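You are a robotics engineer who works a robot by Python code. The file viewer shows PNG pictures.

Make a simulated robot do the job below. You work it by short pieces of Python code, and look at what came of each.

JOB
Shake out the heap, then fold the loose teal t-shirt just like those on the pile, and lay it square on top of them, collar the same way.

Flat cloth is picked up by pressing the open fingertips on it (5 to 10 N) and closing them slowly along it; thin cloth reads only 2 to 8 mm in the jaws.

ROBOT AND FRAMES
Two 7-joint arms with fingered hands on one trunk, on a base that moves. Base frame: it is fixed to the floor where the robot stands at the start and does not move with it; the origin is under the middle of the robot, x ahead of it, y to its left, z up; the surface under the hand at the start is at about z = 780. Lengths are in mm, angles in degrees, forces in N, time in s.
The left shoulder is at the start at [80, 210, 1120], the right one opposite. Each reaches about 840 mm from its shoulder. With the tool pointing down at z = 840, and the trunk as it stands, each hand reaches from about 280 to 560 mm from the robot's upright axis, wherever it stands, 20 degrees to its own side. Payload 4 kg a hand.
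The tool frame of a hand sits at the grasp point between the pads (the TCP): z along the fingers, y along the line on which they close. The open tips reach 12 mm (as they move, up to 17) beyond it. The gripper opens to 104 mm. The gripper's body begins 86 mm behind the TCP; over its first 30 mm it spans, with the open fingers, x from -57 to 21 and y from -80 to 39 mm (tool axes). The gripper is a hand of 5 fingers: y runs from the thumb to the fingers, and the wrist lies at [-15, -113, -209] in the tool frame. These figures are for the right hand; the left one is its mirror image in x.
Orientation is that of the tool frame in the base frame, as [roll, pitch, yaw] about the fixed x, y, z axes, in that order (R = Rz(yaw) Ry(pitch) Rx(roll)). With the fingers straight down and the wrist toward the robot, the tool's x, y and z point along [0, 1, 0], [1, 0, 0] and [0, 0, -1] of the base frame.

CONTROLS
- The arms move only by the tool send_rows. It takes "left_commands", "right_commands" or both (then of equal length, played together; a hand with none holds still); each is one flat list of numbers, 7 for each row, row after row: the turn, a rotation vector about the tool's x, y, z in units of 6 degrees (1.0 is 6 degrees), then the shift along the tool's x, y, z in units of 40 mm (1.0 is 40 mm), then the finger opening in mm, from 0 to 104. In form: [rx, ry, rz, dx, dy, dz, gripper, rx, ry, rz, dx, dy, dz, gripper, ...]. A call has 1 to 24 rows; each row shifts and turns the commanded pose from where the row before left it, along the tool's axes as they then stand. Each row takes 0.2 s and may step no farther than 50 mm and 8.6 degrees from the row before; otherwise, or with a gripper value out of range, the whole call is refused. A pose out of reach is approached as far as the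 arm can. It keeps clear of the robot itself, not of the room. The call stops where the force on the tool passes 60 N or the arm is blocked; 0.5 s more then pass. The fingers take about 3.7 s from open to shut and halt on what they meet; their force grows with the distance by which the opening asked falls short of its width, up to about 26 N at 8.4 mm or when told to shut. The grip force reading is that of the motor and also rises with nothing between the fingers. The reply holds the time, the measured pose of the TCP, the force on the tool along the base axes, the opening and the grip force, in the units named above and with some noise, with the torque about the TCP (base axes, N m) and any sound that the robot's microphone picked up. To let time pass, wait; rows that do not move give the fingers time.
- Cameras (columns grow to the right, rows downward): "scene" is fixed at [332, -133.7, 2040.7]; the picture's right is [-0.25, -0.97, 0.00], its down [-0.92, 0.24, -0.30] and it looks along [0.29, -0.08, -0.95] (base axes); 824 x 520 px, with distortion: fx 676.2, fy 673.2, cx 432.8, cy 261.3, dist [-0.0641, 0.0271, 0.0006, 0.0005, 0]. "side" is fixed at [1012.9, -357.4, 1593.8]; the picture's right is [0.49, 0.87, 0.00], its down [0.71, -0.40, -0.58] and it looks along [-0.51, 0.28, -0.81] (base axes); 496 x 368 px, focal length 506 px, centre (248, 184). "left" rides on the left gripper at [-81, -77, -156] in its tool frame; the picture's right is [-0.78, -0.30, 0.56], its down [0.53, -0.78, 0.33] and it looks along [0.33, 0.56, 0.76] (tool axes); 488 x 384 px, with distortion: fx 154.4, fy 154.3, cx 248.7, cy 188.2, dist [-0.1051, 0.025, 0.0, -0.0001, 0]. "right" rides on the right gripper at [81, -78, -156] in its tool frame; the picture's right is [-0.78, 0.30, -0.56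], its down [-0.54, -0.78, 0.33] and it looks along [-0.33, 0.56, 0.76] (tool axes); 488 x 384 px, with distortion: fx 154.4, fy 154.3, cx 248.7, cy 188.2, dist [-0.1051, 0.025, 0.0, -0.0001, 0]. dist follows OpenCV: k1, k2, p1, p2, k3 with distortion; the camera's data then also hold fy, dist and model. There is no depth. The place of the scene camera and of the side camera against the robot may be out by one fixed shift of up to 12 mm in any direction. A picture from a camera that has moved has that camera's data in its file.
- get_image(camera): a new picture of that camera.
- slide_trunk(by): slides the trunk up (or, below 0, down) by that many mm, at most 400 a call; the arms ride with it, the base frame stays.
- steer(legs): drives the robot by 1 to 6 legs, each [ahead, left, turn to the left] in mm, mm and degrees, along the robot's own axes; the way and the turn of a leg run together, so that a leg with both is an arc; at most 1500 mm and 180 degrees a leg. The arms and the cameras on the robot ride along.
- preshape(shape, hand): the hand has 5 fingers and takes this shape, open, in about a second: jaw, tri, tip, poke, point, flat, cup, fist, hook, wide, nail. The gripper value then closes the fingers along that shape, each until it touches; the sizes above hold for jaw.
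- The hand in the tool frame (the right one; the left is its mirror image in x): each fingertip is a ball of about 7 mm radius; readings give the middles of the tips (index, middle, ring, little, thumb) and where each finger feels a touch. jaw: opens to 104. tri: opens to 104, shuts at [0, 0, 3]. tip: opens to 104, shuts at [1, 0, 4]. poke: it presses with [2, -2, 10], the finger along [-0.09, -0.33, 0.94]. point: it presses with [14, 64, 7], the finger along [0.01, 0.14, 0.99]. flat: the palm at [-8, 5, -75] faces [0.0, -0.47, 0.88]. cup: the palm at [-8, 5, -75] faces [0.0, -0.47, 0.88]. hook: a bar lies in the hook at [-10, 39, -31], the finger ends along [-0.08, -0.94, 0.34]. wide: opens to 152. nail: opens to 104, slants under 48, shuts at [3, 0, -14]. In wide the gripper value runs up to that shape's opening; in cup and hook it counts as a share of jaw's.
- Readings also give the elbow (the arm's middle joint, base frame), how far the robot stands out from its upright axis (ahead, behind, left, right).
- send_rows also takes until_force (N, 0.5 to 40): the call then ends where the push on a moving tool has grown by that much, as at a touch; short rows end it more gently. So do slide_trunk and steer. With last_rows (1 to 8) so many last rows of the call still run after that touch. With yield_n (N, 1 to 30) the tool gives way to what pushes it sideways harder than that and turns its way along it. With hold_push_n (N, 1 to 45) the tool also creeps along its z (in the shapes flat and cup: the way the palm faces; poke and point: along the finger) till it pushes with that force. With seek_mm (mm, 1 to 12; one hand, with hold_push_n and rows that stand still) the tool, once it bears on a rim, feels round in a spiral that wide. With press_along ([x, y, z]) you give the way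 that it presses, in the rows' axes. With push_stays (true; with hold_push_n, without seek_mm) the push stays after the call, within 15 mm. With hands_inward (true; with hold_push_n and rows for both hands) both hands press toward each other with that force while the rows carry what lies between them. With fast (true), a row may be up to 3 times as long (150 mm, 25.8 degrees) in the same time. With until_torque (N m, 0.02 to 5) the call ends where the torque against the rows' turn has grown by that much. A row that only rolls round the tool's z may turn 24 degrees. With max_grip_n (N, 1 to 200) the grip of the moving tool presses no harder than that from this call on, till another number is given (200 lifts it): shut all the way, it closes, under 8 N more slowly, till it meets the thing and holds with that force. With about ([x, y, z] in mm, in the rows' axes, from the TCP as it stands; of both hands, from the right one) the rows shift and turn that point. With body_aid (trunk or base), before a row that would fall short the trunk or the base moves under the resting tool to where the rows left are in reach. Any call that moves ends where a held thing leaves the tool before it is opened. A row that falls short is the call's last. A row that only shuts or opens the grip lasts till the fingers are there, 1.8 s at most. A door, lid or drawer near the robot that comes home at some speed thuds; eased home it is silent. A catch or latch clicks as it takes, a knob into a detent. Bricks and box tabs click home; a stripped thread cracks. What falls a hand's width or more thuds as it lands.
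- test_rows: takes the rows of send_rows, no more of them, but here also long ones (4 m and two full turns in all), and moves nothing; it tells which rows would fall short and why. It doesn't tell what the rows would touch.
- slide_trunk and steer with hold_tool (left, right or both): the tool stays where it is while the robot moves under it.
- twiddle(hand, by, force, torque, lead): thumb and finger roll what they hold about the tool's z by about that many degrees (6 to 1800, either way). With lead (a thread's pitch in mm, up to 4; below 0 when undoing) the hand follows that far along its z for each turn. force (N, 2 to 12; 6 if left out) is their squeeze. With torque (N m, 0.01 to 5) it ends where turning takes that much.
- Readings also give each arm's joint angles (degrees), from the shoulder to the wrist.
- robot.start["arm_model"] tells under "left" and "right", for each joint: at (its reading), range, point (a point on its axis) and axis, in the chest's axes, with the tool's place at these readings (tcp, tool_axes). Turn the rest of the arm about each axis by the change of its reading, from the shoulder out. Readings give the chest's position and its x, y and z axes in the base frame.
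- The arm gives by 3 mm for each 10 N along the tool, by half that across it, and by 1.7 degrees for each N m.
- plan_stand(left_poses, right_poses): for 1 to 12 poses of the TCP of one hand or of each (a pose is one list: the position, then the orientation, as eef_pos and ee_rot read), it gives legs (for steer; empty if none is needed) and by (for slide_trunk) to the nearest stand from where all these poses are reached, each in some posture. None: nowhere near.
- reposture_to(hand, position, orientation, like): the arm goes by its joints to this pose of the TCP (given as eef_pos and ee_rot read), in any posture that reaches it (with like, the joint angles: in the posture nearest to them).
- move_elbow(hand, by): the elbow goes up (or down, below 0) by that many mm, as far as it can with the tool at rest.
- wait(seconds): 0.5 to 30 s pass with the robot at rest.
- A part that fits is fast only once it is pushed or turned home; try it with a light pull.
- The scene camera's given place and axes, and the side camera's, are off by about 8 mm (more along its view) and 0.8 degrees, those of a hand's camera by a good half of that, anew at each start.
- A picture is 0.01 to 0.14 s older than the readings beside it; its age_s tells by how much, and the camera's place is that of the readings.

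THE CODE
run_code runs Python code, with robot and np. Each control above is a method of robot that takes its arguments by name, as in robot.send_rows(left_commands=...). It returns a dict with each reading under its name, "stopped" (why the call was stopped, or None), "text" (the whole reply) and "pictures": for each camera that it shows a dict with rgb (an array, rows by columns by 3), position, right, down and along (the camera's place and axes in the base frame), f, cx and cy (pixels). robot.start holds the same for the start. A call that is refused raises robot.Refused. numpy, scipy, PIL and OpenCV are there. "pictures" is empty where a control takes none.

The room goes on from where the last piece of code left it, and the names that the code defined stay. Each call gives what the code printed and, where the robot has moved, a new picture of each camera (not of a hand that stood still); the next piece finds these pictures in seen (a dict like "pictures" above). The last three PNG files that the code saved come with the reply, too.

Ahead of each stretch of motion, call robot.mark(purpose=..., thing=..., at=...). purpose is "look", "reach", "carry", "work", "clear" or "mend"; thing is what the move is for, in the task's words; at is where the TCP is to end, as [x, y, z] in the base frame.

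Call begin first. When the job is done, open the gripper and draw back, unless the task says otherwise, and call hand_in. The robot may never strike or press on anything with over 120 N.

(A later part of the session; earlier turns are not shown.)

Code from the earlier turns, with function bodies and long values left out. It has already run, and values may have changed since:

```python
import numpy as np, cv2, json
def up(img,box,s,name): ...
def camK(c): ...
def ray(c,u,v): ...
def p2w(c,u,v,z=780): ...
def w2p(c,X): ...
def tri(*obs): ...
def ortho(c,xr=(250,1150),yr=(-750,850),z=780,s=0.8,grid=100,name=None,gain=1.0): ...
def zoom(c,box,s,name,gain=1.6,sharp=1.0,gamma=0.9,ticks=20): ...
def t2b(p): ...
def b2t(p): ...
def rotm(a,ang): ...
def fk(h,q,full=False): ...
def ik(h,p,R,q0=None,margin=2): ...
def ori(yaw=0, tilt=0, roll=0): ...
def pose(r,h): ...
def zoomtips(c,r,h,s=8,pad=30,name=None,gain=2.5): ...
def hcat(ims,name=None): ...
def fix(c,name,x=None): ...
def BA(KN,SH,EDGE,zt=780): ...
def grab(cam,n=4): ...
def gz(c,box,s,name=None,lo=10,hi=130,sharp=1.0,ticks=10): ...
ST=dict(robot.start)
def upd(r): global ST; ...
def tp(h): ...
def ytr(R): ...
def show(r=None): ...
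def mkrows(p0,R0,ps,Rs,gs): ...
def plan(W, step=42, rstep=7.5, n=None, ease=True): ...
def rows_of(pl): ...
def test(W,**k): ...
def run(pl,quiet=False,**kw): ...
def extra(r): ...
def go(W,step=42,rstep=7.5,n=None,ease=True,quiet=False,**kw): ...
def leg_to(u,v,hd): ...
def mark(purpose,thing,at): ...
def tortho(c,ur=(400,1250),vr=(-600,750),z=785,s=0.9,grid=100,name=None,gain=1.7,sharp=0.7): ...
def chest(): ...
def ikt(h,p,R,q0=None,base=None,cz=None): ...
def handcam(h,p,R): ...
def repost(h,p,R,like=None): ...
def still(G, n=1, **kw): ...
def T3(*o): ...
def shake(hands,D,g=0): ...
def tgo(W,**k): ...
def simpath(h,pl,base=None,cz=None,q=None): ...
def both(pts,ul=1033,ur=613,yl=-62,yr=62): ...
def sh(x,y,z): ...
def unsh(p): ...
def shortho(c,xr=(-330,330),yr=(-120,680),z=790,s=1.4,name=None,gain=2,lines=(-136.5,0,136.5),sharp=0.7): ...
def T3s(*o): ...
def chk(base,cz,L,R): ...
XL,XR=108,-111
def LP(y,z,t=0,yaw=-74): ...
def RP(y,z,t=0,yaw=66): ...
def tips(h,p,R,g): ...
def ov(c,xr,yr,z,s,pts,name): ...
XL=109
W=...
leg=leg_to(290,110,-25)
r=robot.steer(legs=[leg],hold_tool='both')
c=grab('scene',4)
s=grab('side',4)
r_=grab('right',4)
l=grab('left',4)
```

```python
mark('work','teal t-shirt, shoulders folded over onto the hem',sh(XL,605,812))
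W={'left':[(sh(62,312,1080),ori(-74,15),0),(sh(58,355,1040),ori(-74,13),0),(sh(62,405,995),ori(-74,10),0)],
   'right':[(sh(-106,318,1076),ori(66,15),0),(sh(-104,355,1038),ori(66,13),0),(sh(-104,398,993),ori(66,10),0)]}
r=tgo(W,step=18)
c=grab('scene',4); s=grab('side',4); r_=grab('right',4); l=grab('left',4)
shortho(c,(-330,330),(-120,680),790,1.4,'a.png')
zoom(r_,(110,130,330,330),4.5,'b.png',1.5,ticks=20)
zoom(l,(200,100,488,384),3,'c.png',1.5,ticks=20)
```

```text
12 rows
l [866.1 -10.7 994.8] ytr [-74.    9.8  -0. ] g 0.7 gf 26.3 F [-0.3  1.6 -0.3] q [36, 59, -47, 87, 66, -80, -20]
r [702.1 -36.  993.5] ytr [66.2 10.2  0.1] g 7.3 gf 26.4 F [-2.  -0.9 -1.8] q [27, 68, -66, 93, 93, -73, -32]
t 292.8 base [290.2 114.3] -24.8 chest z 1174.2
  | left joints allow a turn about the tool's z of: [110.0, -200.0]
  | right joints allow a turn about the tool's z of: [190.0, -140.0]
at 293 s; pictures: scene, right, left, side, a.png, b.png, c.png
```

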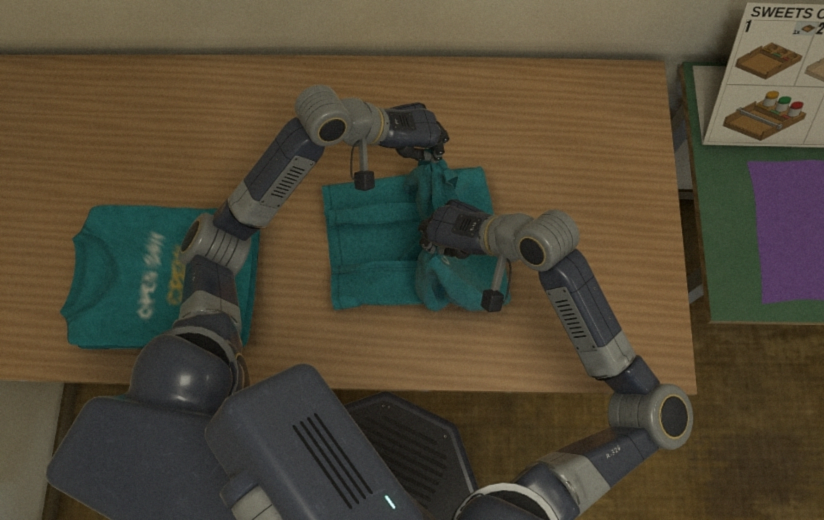

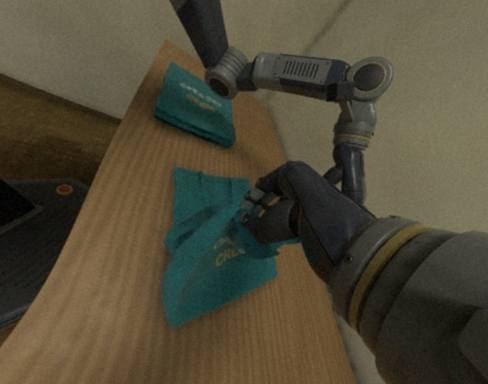

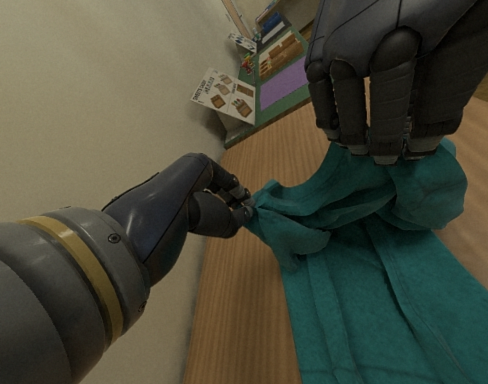

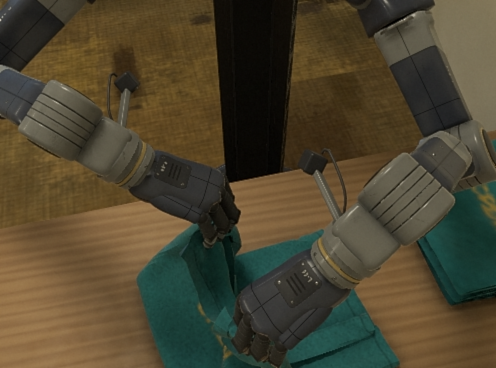

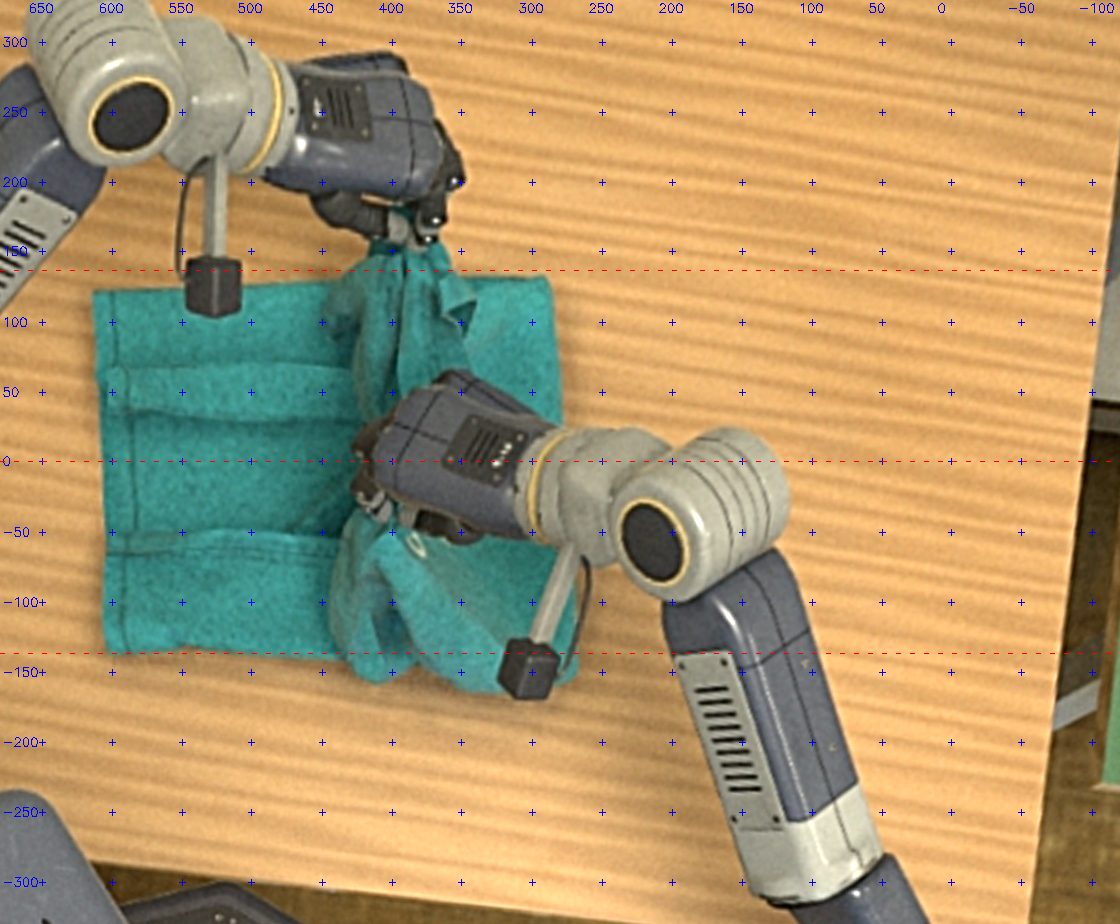

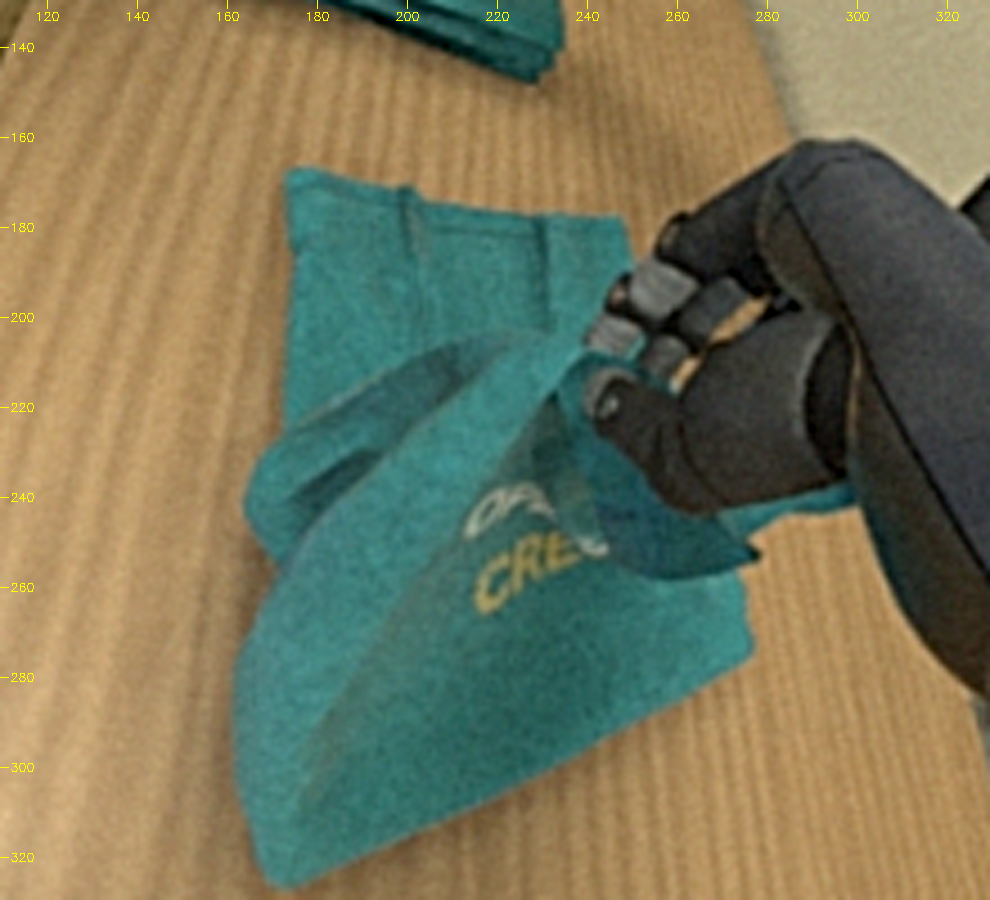

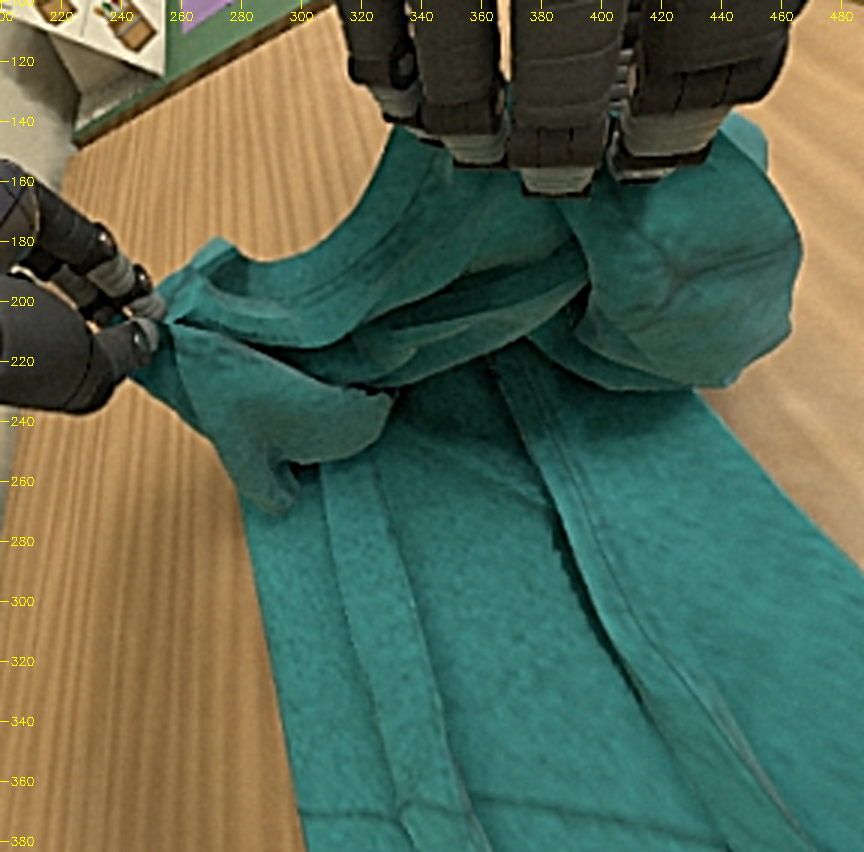

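```python
c=grab('scene',8); s=grab('side',8)
zoom(c,(380,140,540,330),5.5,'a.png',1.9,ticks=10)
zoom(s,(120,190,330,368),5,'b.png',1.8,ticks=10)
print(T3s((c,435,310),(r_,164,241)))
print(T3s((c,435,310),(l,462,208)))
print(T3s((c,475,310),(r_,162,285)))
print(T3s((c,509,300),(r_,172,326)))
print(T3s((c,485,167),(r_,277,275)))
print(T3s((c,412,190),(l,294,270)))
```

```text
([-164.0, 413.0], 822, [0.5, 0.5])
([-167.0, 417.0], 830, [4.0, 4.0])
([-168.0, 339.0], 811, [1.4, 1.4])
([-145.0, 267.0], 767, [0.4, 0.4])
([128.0, 287.0], 795, [4.6, 4.6])
([130.0, 433.0], 708, [0.3, 0.3])
at 293 s; pictures: a.png, b.png
```

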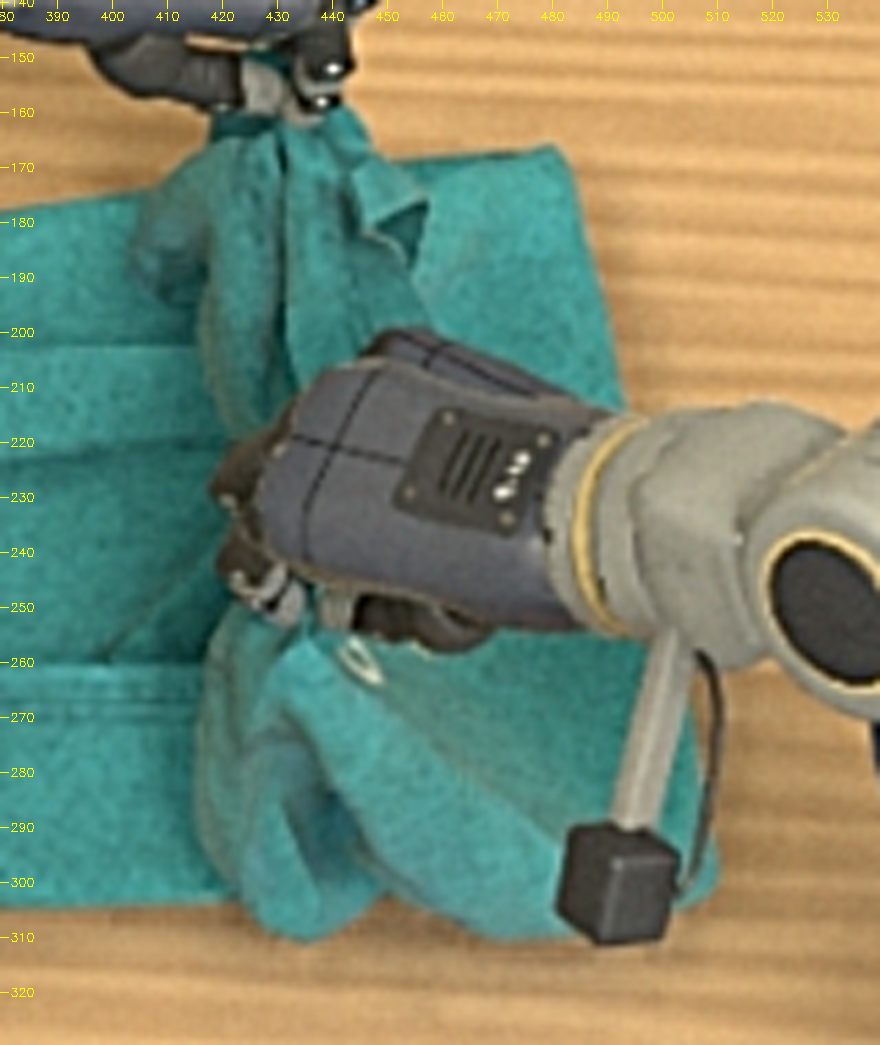

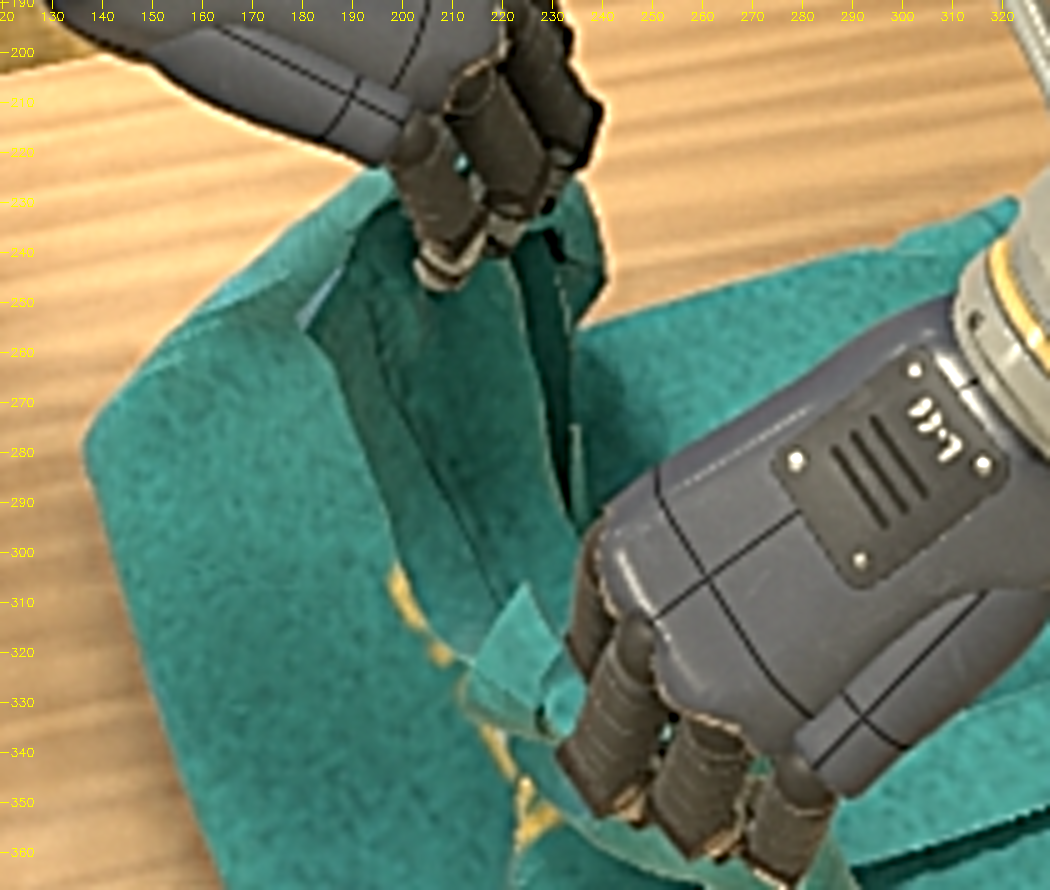

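```python
W={'left':[(sh(112,468,985),ori(-74,9),0)],
   'right':[(sh(-78,455,998),ori(66,9),0)]}
r=tgo(W,step=18)
c=grab('scene',4); s=grab('side',4); r_=grab('right',4); l=grab('left',4)
shortho(c,(-250,330),(150,680),790,1.9,'a.png')
zoom(r_,(110,130,330,350),4.2,'b.png',1.5,ticks=20)
zoom(l,(200,100,488,384),3,'c.png',1.5,ticks=20)
```

```text
5 rows
l [907.5  58.5 985.5] ytr [-74.    9.5   0.1] g 0.7 gf 25.6 F [-1.7 -1.5 -0.4] q [43, 59, -45, 80, 72, -82, -32]
r [720.7  23.5 997. ] ytr [65.8  9.  -0.1] g 7.3 gf 26.8 F [-1.9 -1.7 -1.7] q [16, 72, -68, 90, 88, -69, -24]
t 294.5 base [290.2 114.3] -24.8 chest z 1174.1
  | left joints allow a turn about the tool's z of: [90.0, -210.0]
  | right joints allow a turn about the tool's z of: [190.0, -140.0]
at 295 s; pictures: scene, right, left, side, a.png, b.png, c.png
```

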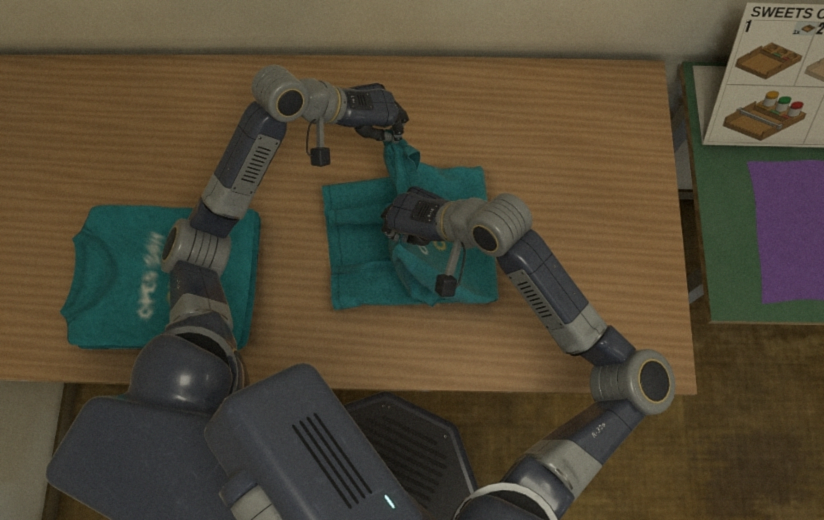

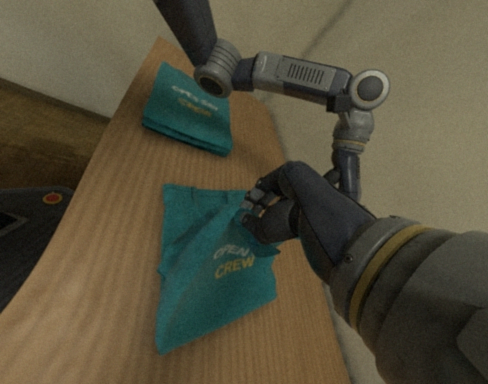

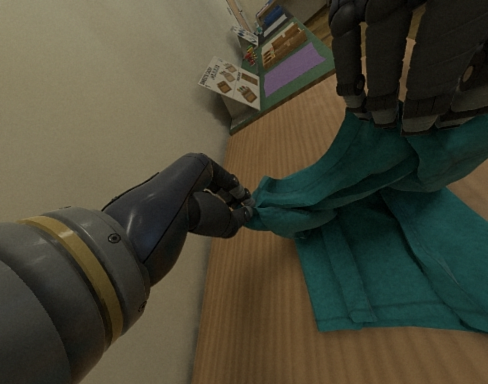

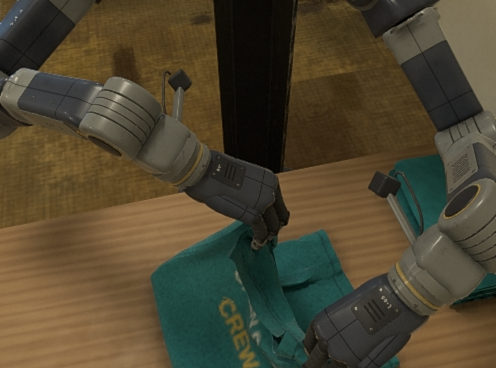

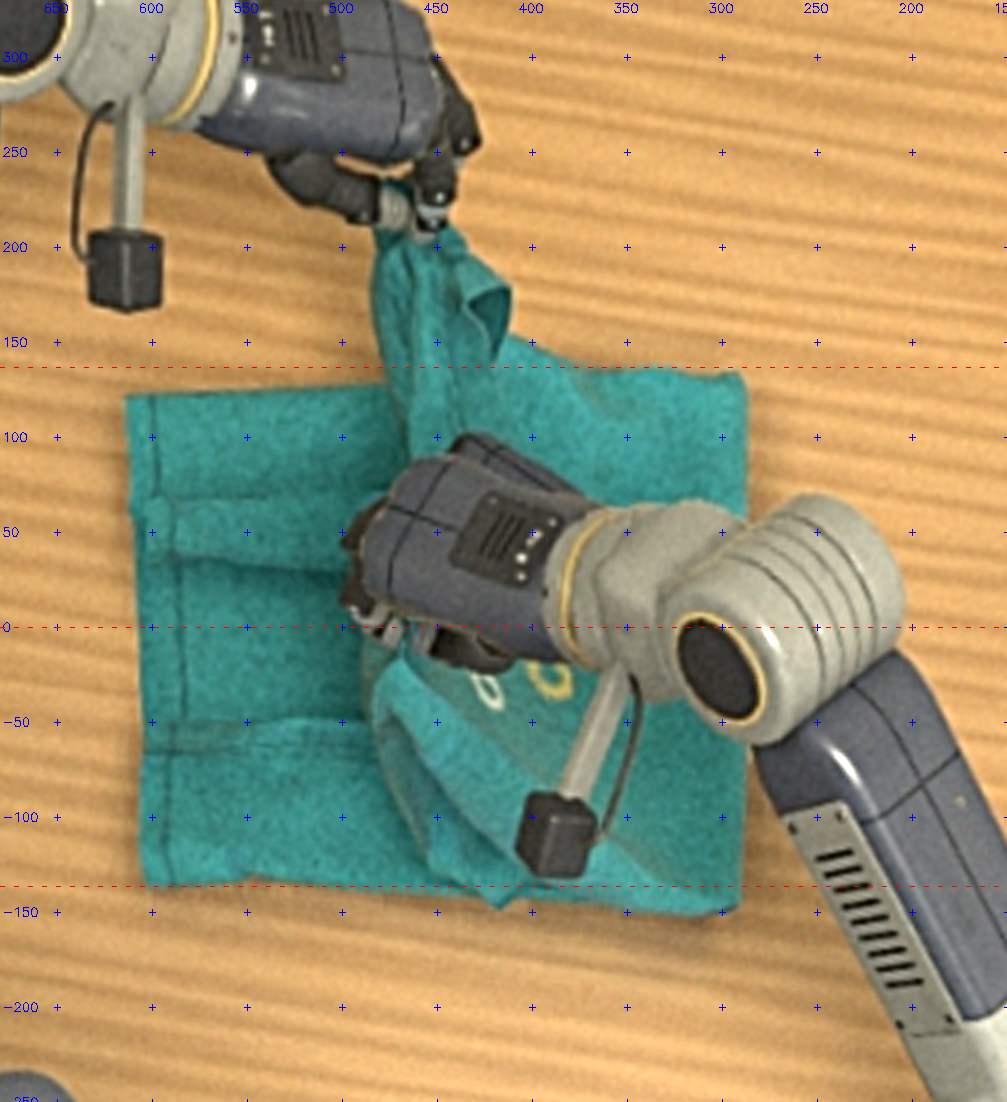

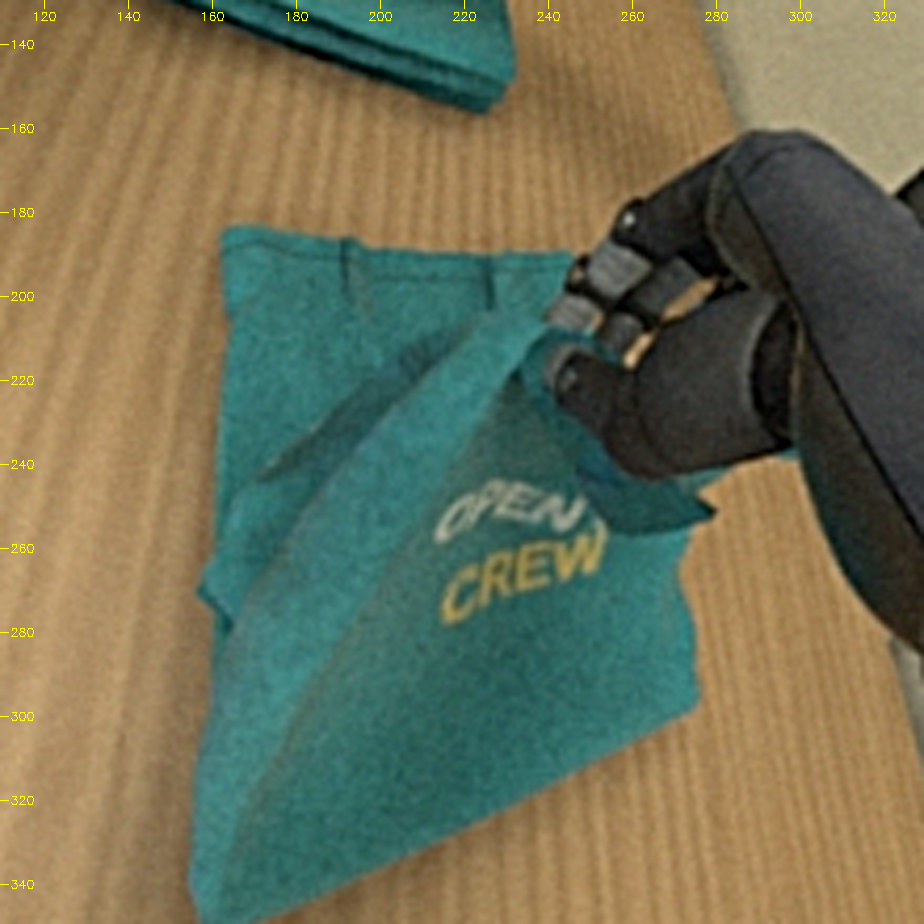

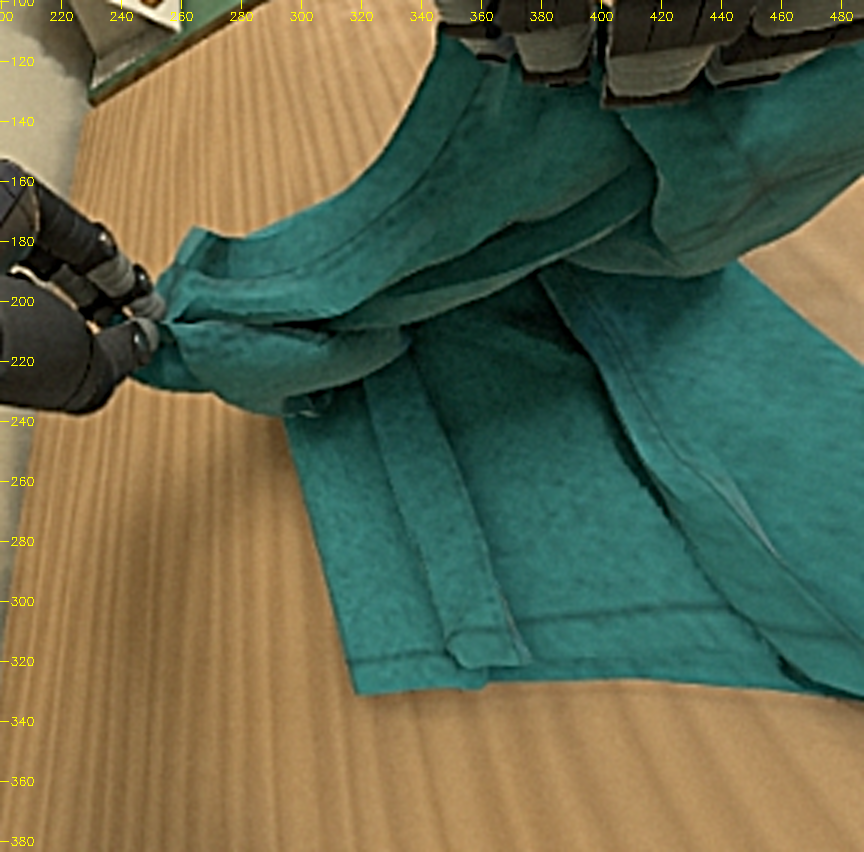

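```python
W={'left':[(sh(110,535,930),ori(-74,6),0),(sh(108,578,868),ori(-74,2),0),(sh(107,594,832),ori(-74,0),0)],
   'right':[(sh(-86,520,942),ori(66,6),0),(sh(-100,562,872),ori(66,2),0),(sh(-108,577,834),ori(66,0),0)]}
r=tgo(W,step=20)
c=grab('scene',4); s=grab('side',4); r_=grab('right',4); l=grab('left',4)
shortho(c,(-250,330),(200,730),790,1.9,'a.png')
zoom(r_,(110,130,370,384),3.8,'b.png',1.5,ticks=20)
zoom(l,(200,60,488,344),3.4,'c.png',1.5,ticks=20)
```

```text
11 rows
l [888.  183.5 831.6] ytr [-74.3  -0.4   0. ] g 0.7 gf 26.0 F [0.4 0.5 1.4] q [60, 43, -53, 78, 64, -83, -54]
r [676.4 140.5 833.9] ytr [66.  -0.2 -0.3] g 7.3 gf 26.1 F [-1.1 -0.   0.1] q [-1, 60, -86, 85, 64, -55, -8]
t 297.4 base [290.2 114.3] -24.8 chest z 1175.5
  | left joints allow a turn about the tool's z of: [130.0, -140.0]
  | right joints allow a turn about the tool's z of: [200.0, -130.0]
at 298 s; pictures: scene, right, left, side, a.png, b.png, c.png
```

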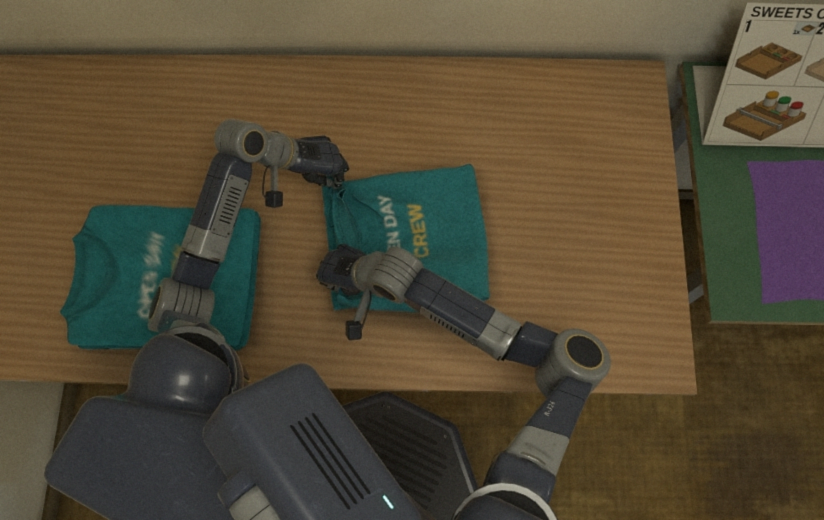

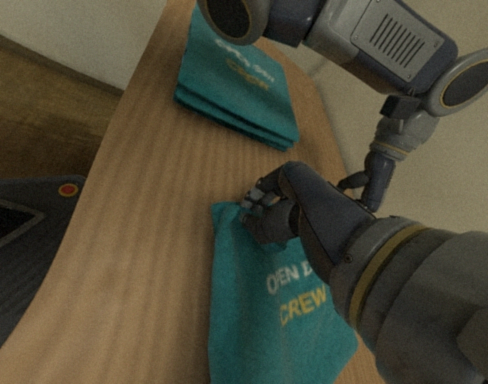

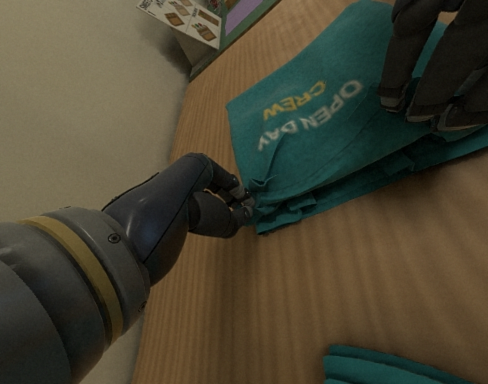

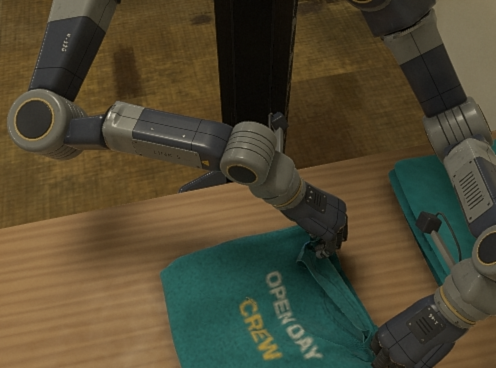

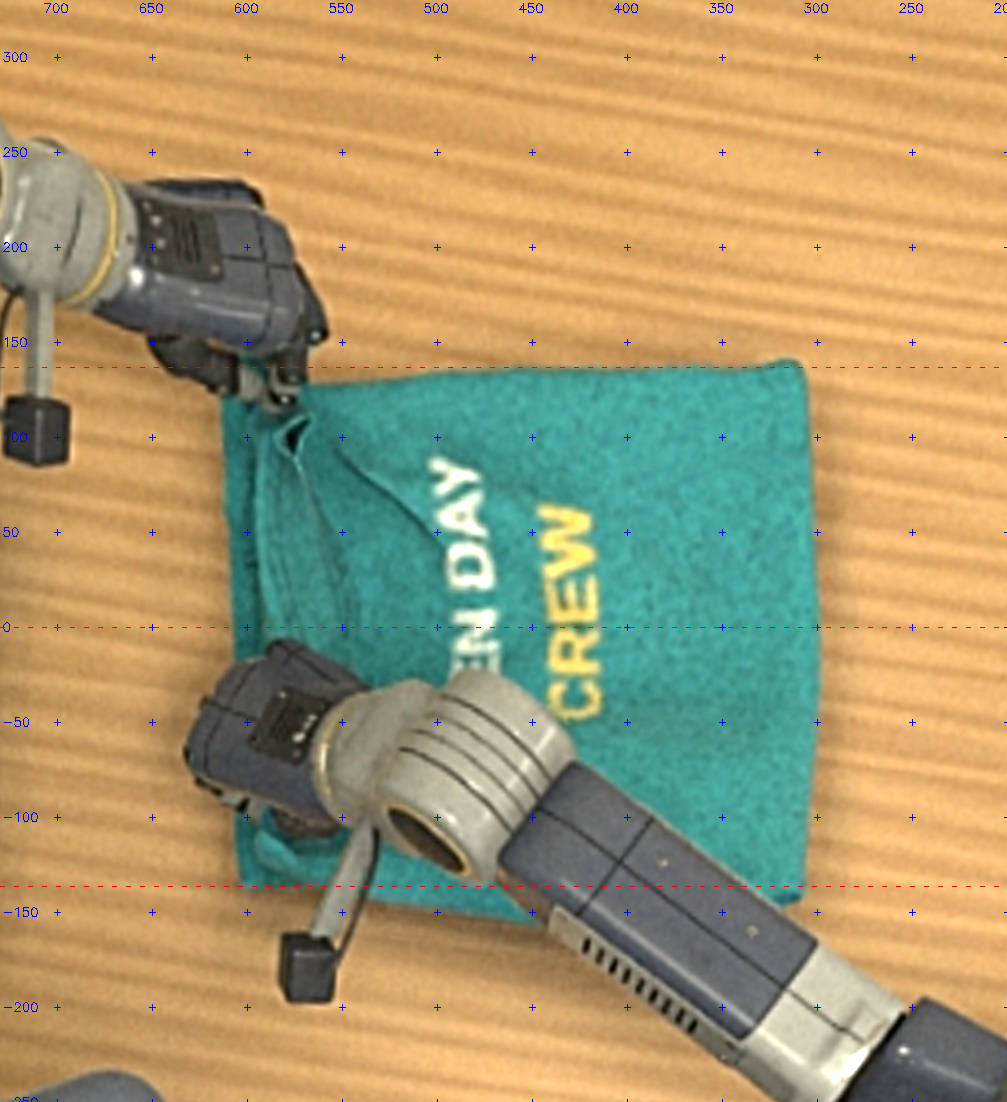

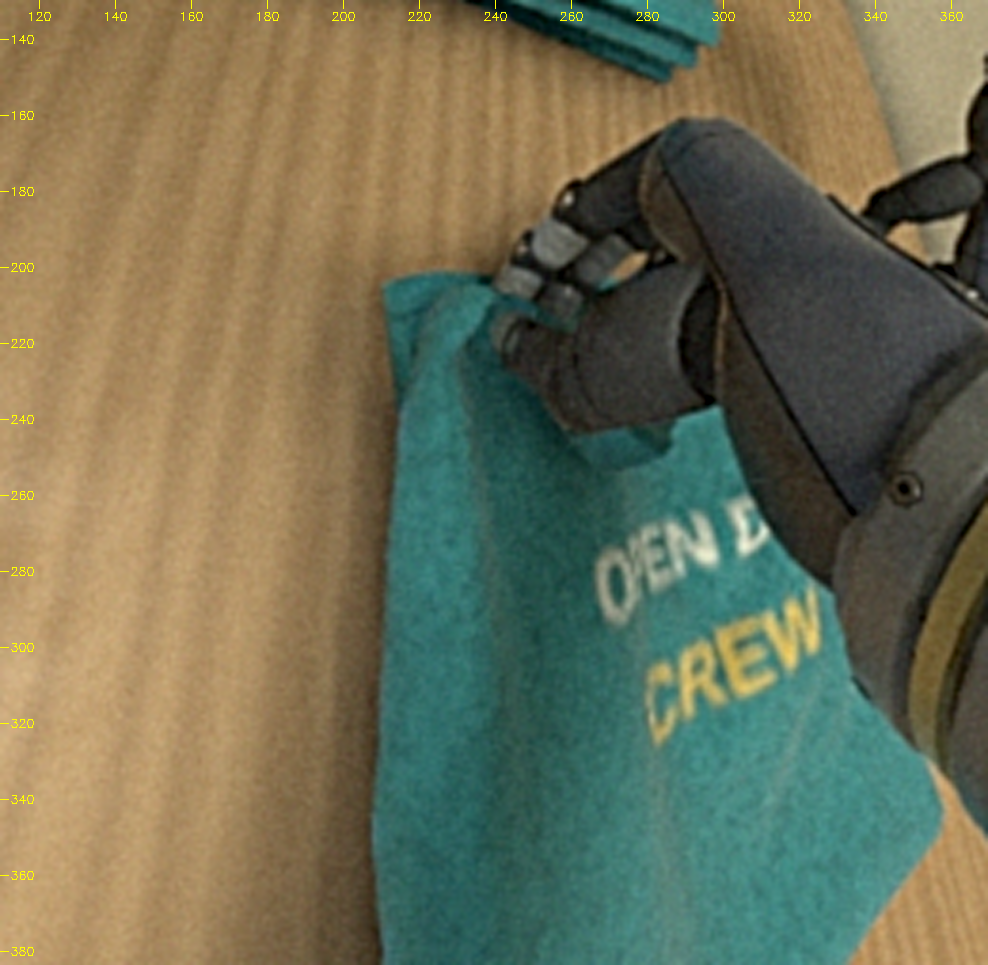

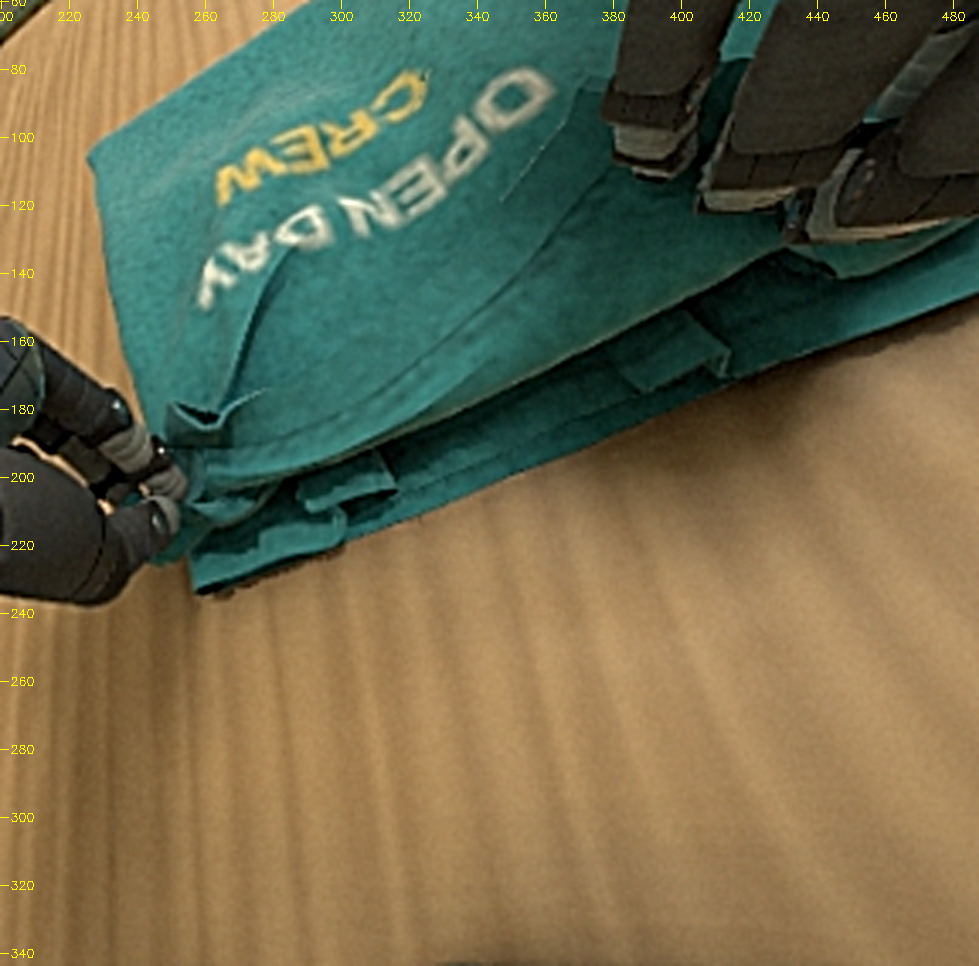

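```python
c=grab('scene',8); s=grab('side',8); l=grab('left',8)
zoom(s,(270,210,410,368),6.5,'a.png',1.8,ticks=10)
zoom(l,(220,60,460,250),4.6,'b.png',1.6,ticks=10)
ql=ST['left_joint angles'] if 'left_joint angles' in ST else None
print([k for k in ST.keys()])
for t in [0,15,30,45,60]:
    print(t, ikt('left',sh(107,598,830),ori(-78,t),ST['left_joint angles']), ikt('right',sh(-108,580,830),ori(75,-t),ST['right_joint angles']))
am=robot.start['arm_model']
print([j['range'] for j in am['left']['joints']] if 'joints' in am['left'] else am['left'])
```

```text
['stopped', 'text', 'time', 'left_eef_pos', 'left_ee_rot', 'left_contact_force', 'left_moment', 'left_grip_width', 'left_finger_force', 'left_shape', 'left_fingertips', 'left_joint angles', 'left_elbow', 'right_eef_pos', 'right_ee_rot', 'right_contact_force', 'right_moment', 'right_grip_width', 'right_finger_force', 'right_shape', 'right_fingertips', 'right_joint angles', 'right_elbow', 'trunk travel left (down, up)', 'robot x, y, heading', 'stands out', 'chest position', 'chest axes', 'pictures', 'arm_model', "left joints allow a turn about the tool's z of", "right joints allow a turn about the tool's z of", 'stopped in row 8 (right hand)', 'left_mean force', 'right_mean force', 'stopped in row 4 (left hand)', 'left_touch', 'stopped in row 4 (right hand)', 'stopped in row 5 (left hand)']
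0 (array([ 59.,  44., -52.,  76.,  66., -84., -58.]), np.float64(0.0), array([609., 399., 951.])) (array([ -2.,  60., -84.,  81.,  73., -56., -23.]), np.float64(0.0), array([ 508., -228., 1026.]))
15 (array([ 63.,  38., -47.,  74.,  76., -82., -70.]), np.float64(0.0), array([580., 392., 930.])) (array([-13.,  68., -85.,  73.,  73., -67., -16.]), np.float64(0.0), array([ 545., -184., 1063.]))
30 (array([ 64.,  34., -40.,  67.,  87., -83., -83.]), np.float64(0.0), array([562., 379., 916.])) (array([-26.,  74., -86.,  60.,  76., -78., -14.]), np.float64(0.0), array([ 564., -125., 1090.]))
45 (array([ 62.,  31., -33.,  57.,  99., -87., -96.]), np.float64(0.0), array([558., 366., 910.])) (array([-40.,  77., -89.,  41.,  78., -88., -18.]), np.float64(0.0), array([ 564.,  -54., 1106.]))
60 (array([  57.,   32.,  -25.,   42.,  109.,  -94., -108.]), np.float64(0.0), array([570., 354., 910.])) (array([-61.,  76., -83.,   6.,  69., -96., -31.]), np.float64(0.0), array([ 522.,   47., 1100.]))
{'at': [-39.99, 72.61, 24.9, 92.3, -42.7, -115.45, -10.89], 'range': [[-107.0, 107.0], [-66.0, 124.0], [-147.0, 147.0], [2.0, 147.0], [-164.0, 164.0], [-115.0, 115.0], [-172.0, 172.0]], 'point': [[77.1, 211.9, 69.9], [77.2, 211.8, -0.1], [143.1, 156.6, -26.7], [287.3, 24.7, -106.2], [315.1, 53.6, -16.7], [406.2, 89.1, 162.3], [448.5, 88.9, 106.5]], 'axis': [[-0.0025, 0.0016, 1.0], [-0.6427, -0.7661, -0.0003], [-0.7318, 0.6138, 0.2961], [-0.4874, -0.7752, 0.4019], [-0.4465, -0.1743, -0.8777], [0.1507, -0.9815, 0.1182], [-0.6045, 0.0032, 0.7966]], 'slides': [False, False, False, False, False, False, False], 'tcp': [520.4, 73.3, -46.5], 'tool_axes': [[-0.0001, 1.0, -0.0041], [1.0, 0.0001, 0.0034], [0.0034, -0.0041, -1.0]]}
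at 298 s; pictures: a.png, b.png
```

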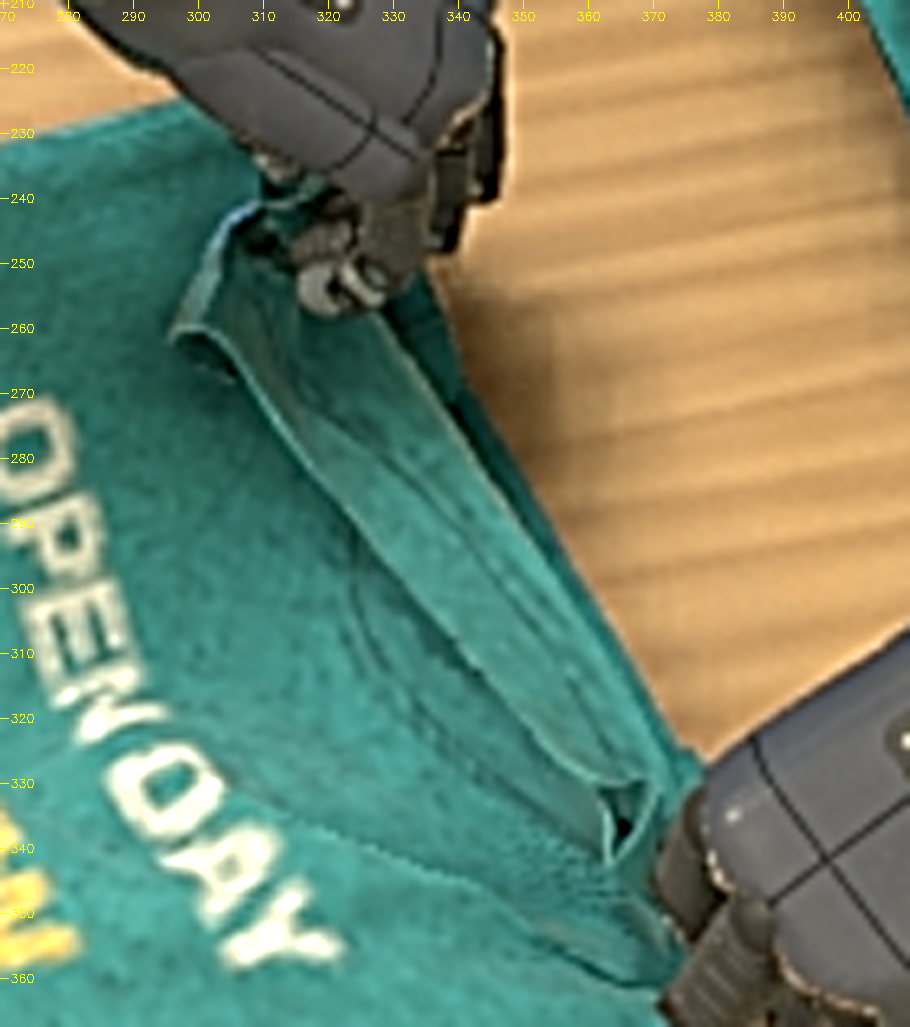

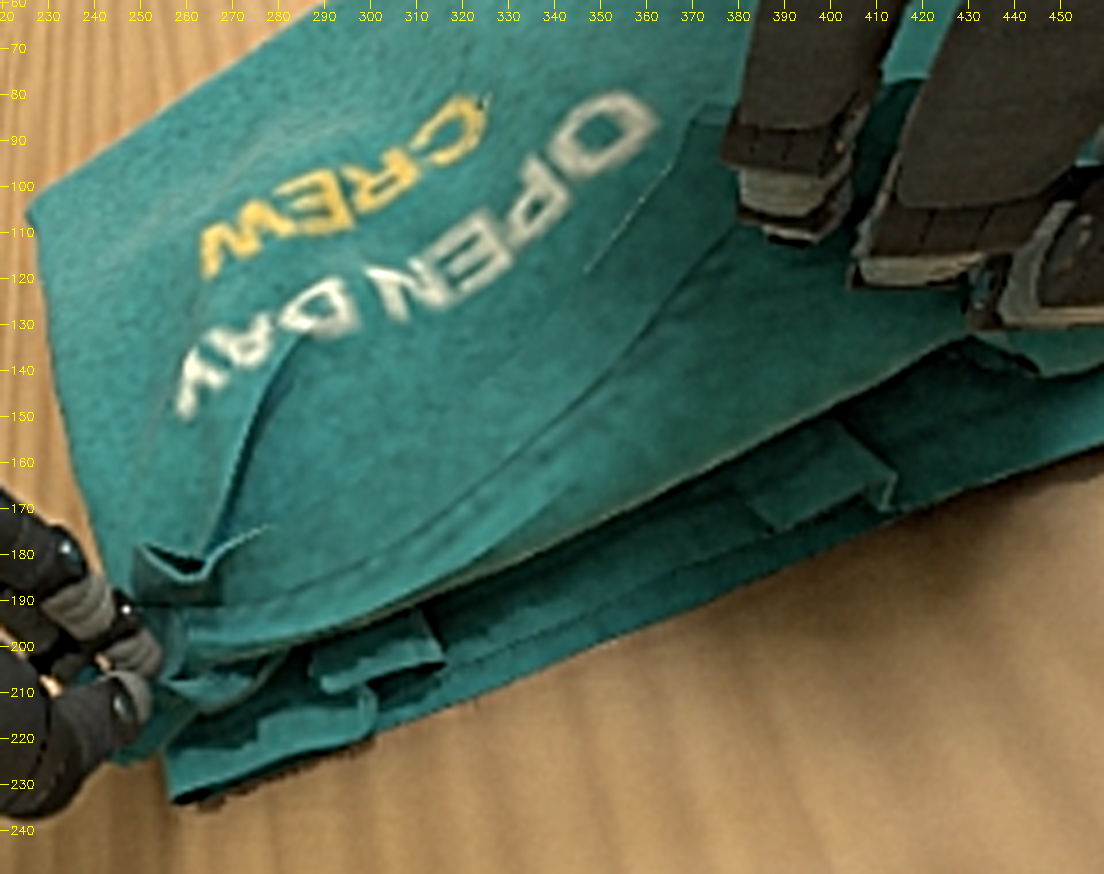

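```python
print('elbows',b2t(np.array(ST['left_elbow'])),b2t(np.array(ST['right_elbow'])))
W={'left':[(sh(110,606,828),ori(-77,26),0)],
   'right':[(sh(-104,592,830),ori(74,-44),0)]}
r=tgo(W,step=12,rstep=6)
print('elbows',b2t(np.array(ST['left_elbow'])),b2t(np.array(ST['right_elbow'])))
c=grab('scene',4); s=grab('side',4); r_=grab('right',4); l=grab('left',4)
shortho(c,(-250,330),(200,730),800,1.9,'a.png')
zoom(s,(250,190,430,368),5.5,'b.png',1.8,ticks=10)
zoom(l,(200,60,488,344),3.4,'c.png',1.5,ticks=20)
```

```text
elbows [602.4 396.2 949. ] [ 504.6 -235.4 1026. ]
8 rows
l [890.2 194.3 828.3] ytr [-76.8  25.9  -0.1] g 0.7 gf 26.4 F [-2.7 -0.4 -0.2] q [66, 35, -42, 69, 84, -82, -80]
r [678.9 156.1 830.1] ytr [ 74.4 -43.9   0.6] g 6.3 gf 25.8 F [-0.5  0.5 -1.2] q [-42, 76, -86, 38, 76, -88, -18]
t 299.7 base [290.2 114.3] -24.8 chest z 1175.6
  | left joints allow a turn about the tool's z of: [110.0, -80.0]
  | right joints allow a turn about the tool's z of: [80.0, -20.0]
elbows [561.2 383.8 921. ] [ 558.1  -45.4 1102. ]
at 300 s; pictures: scene, right, left, side, a.png, b.png, c.png
```

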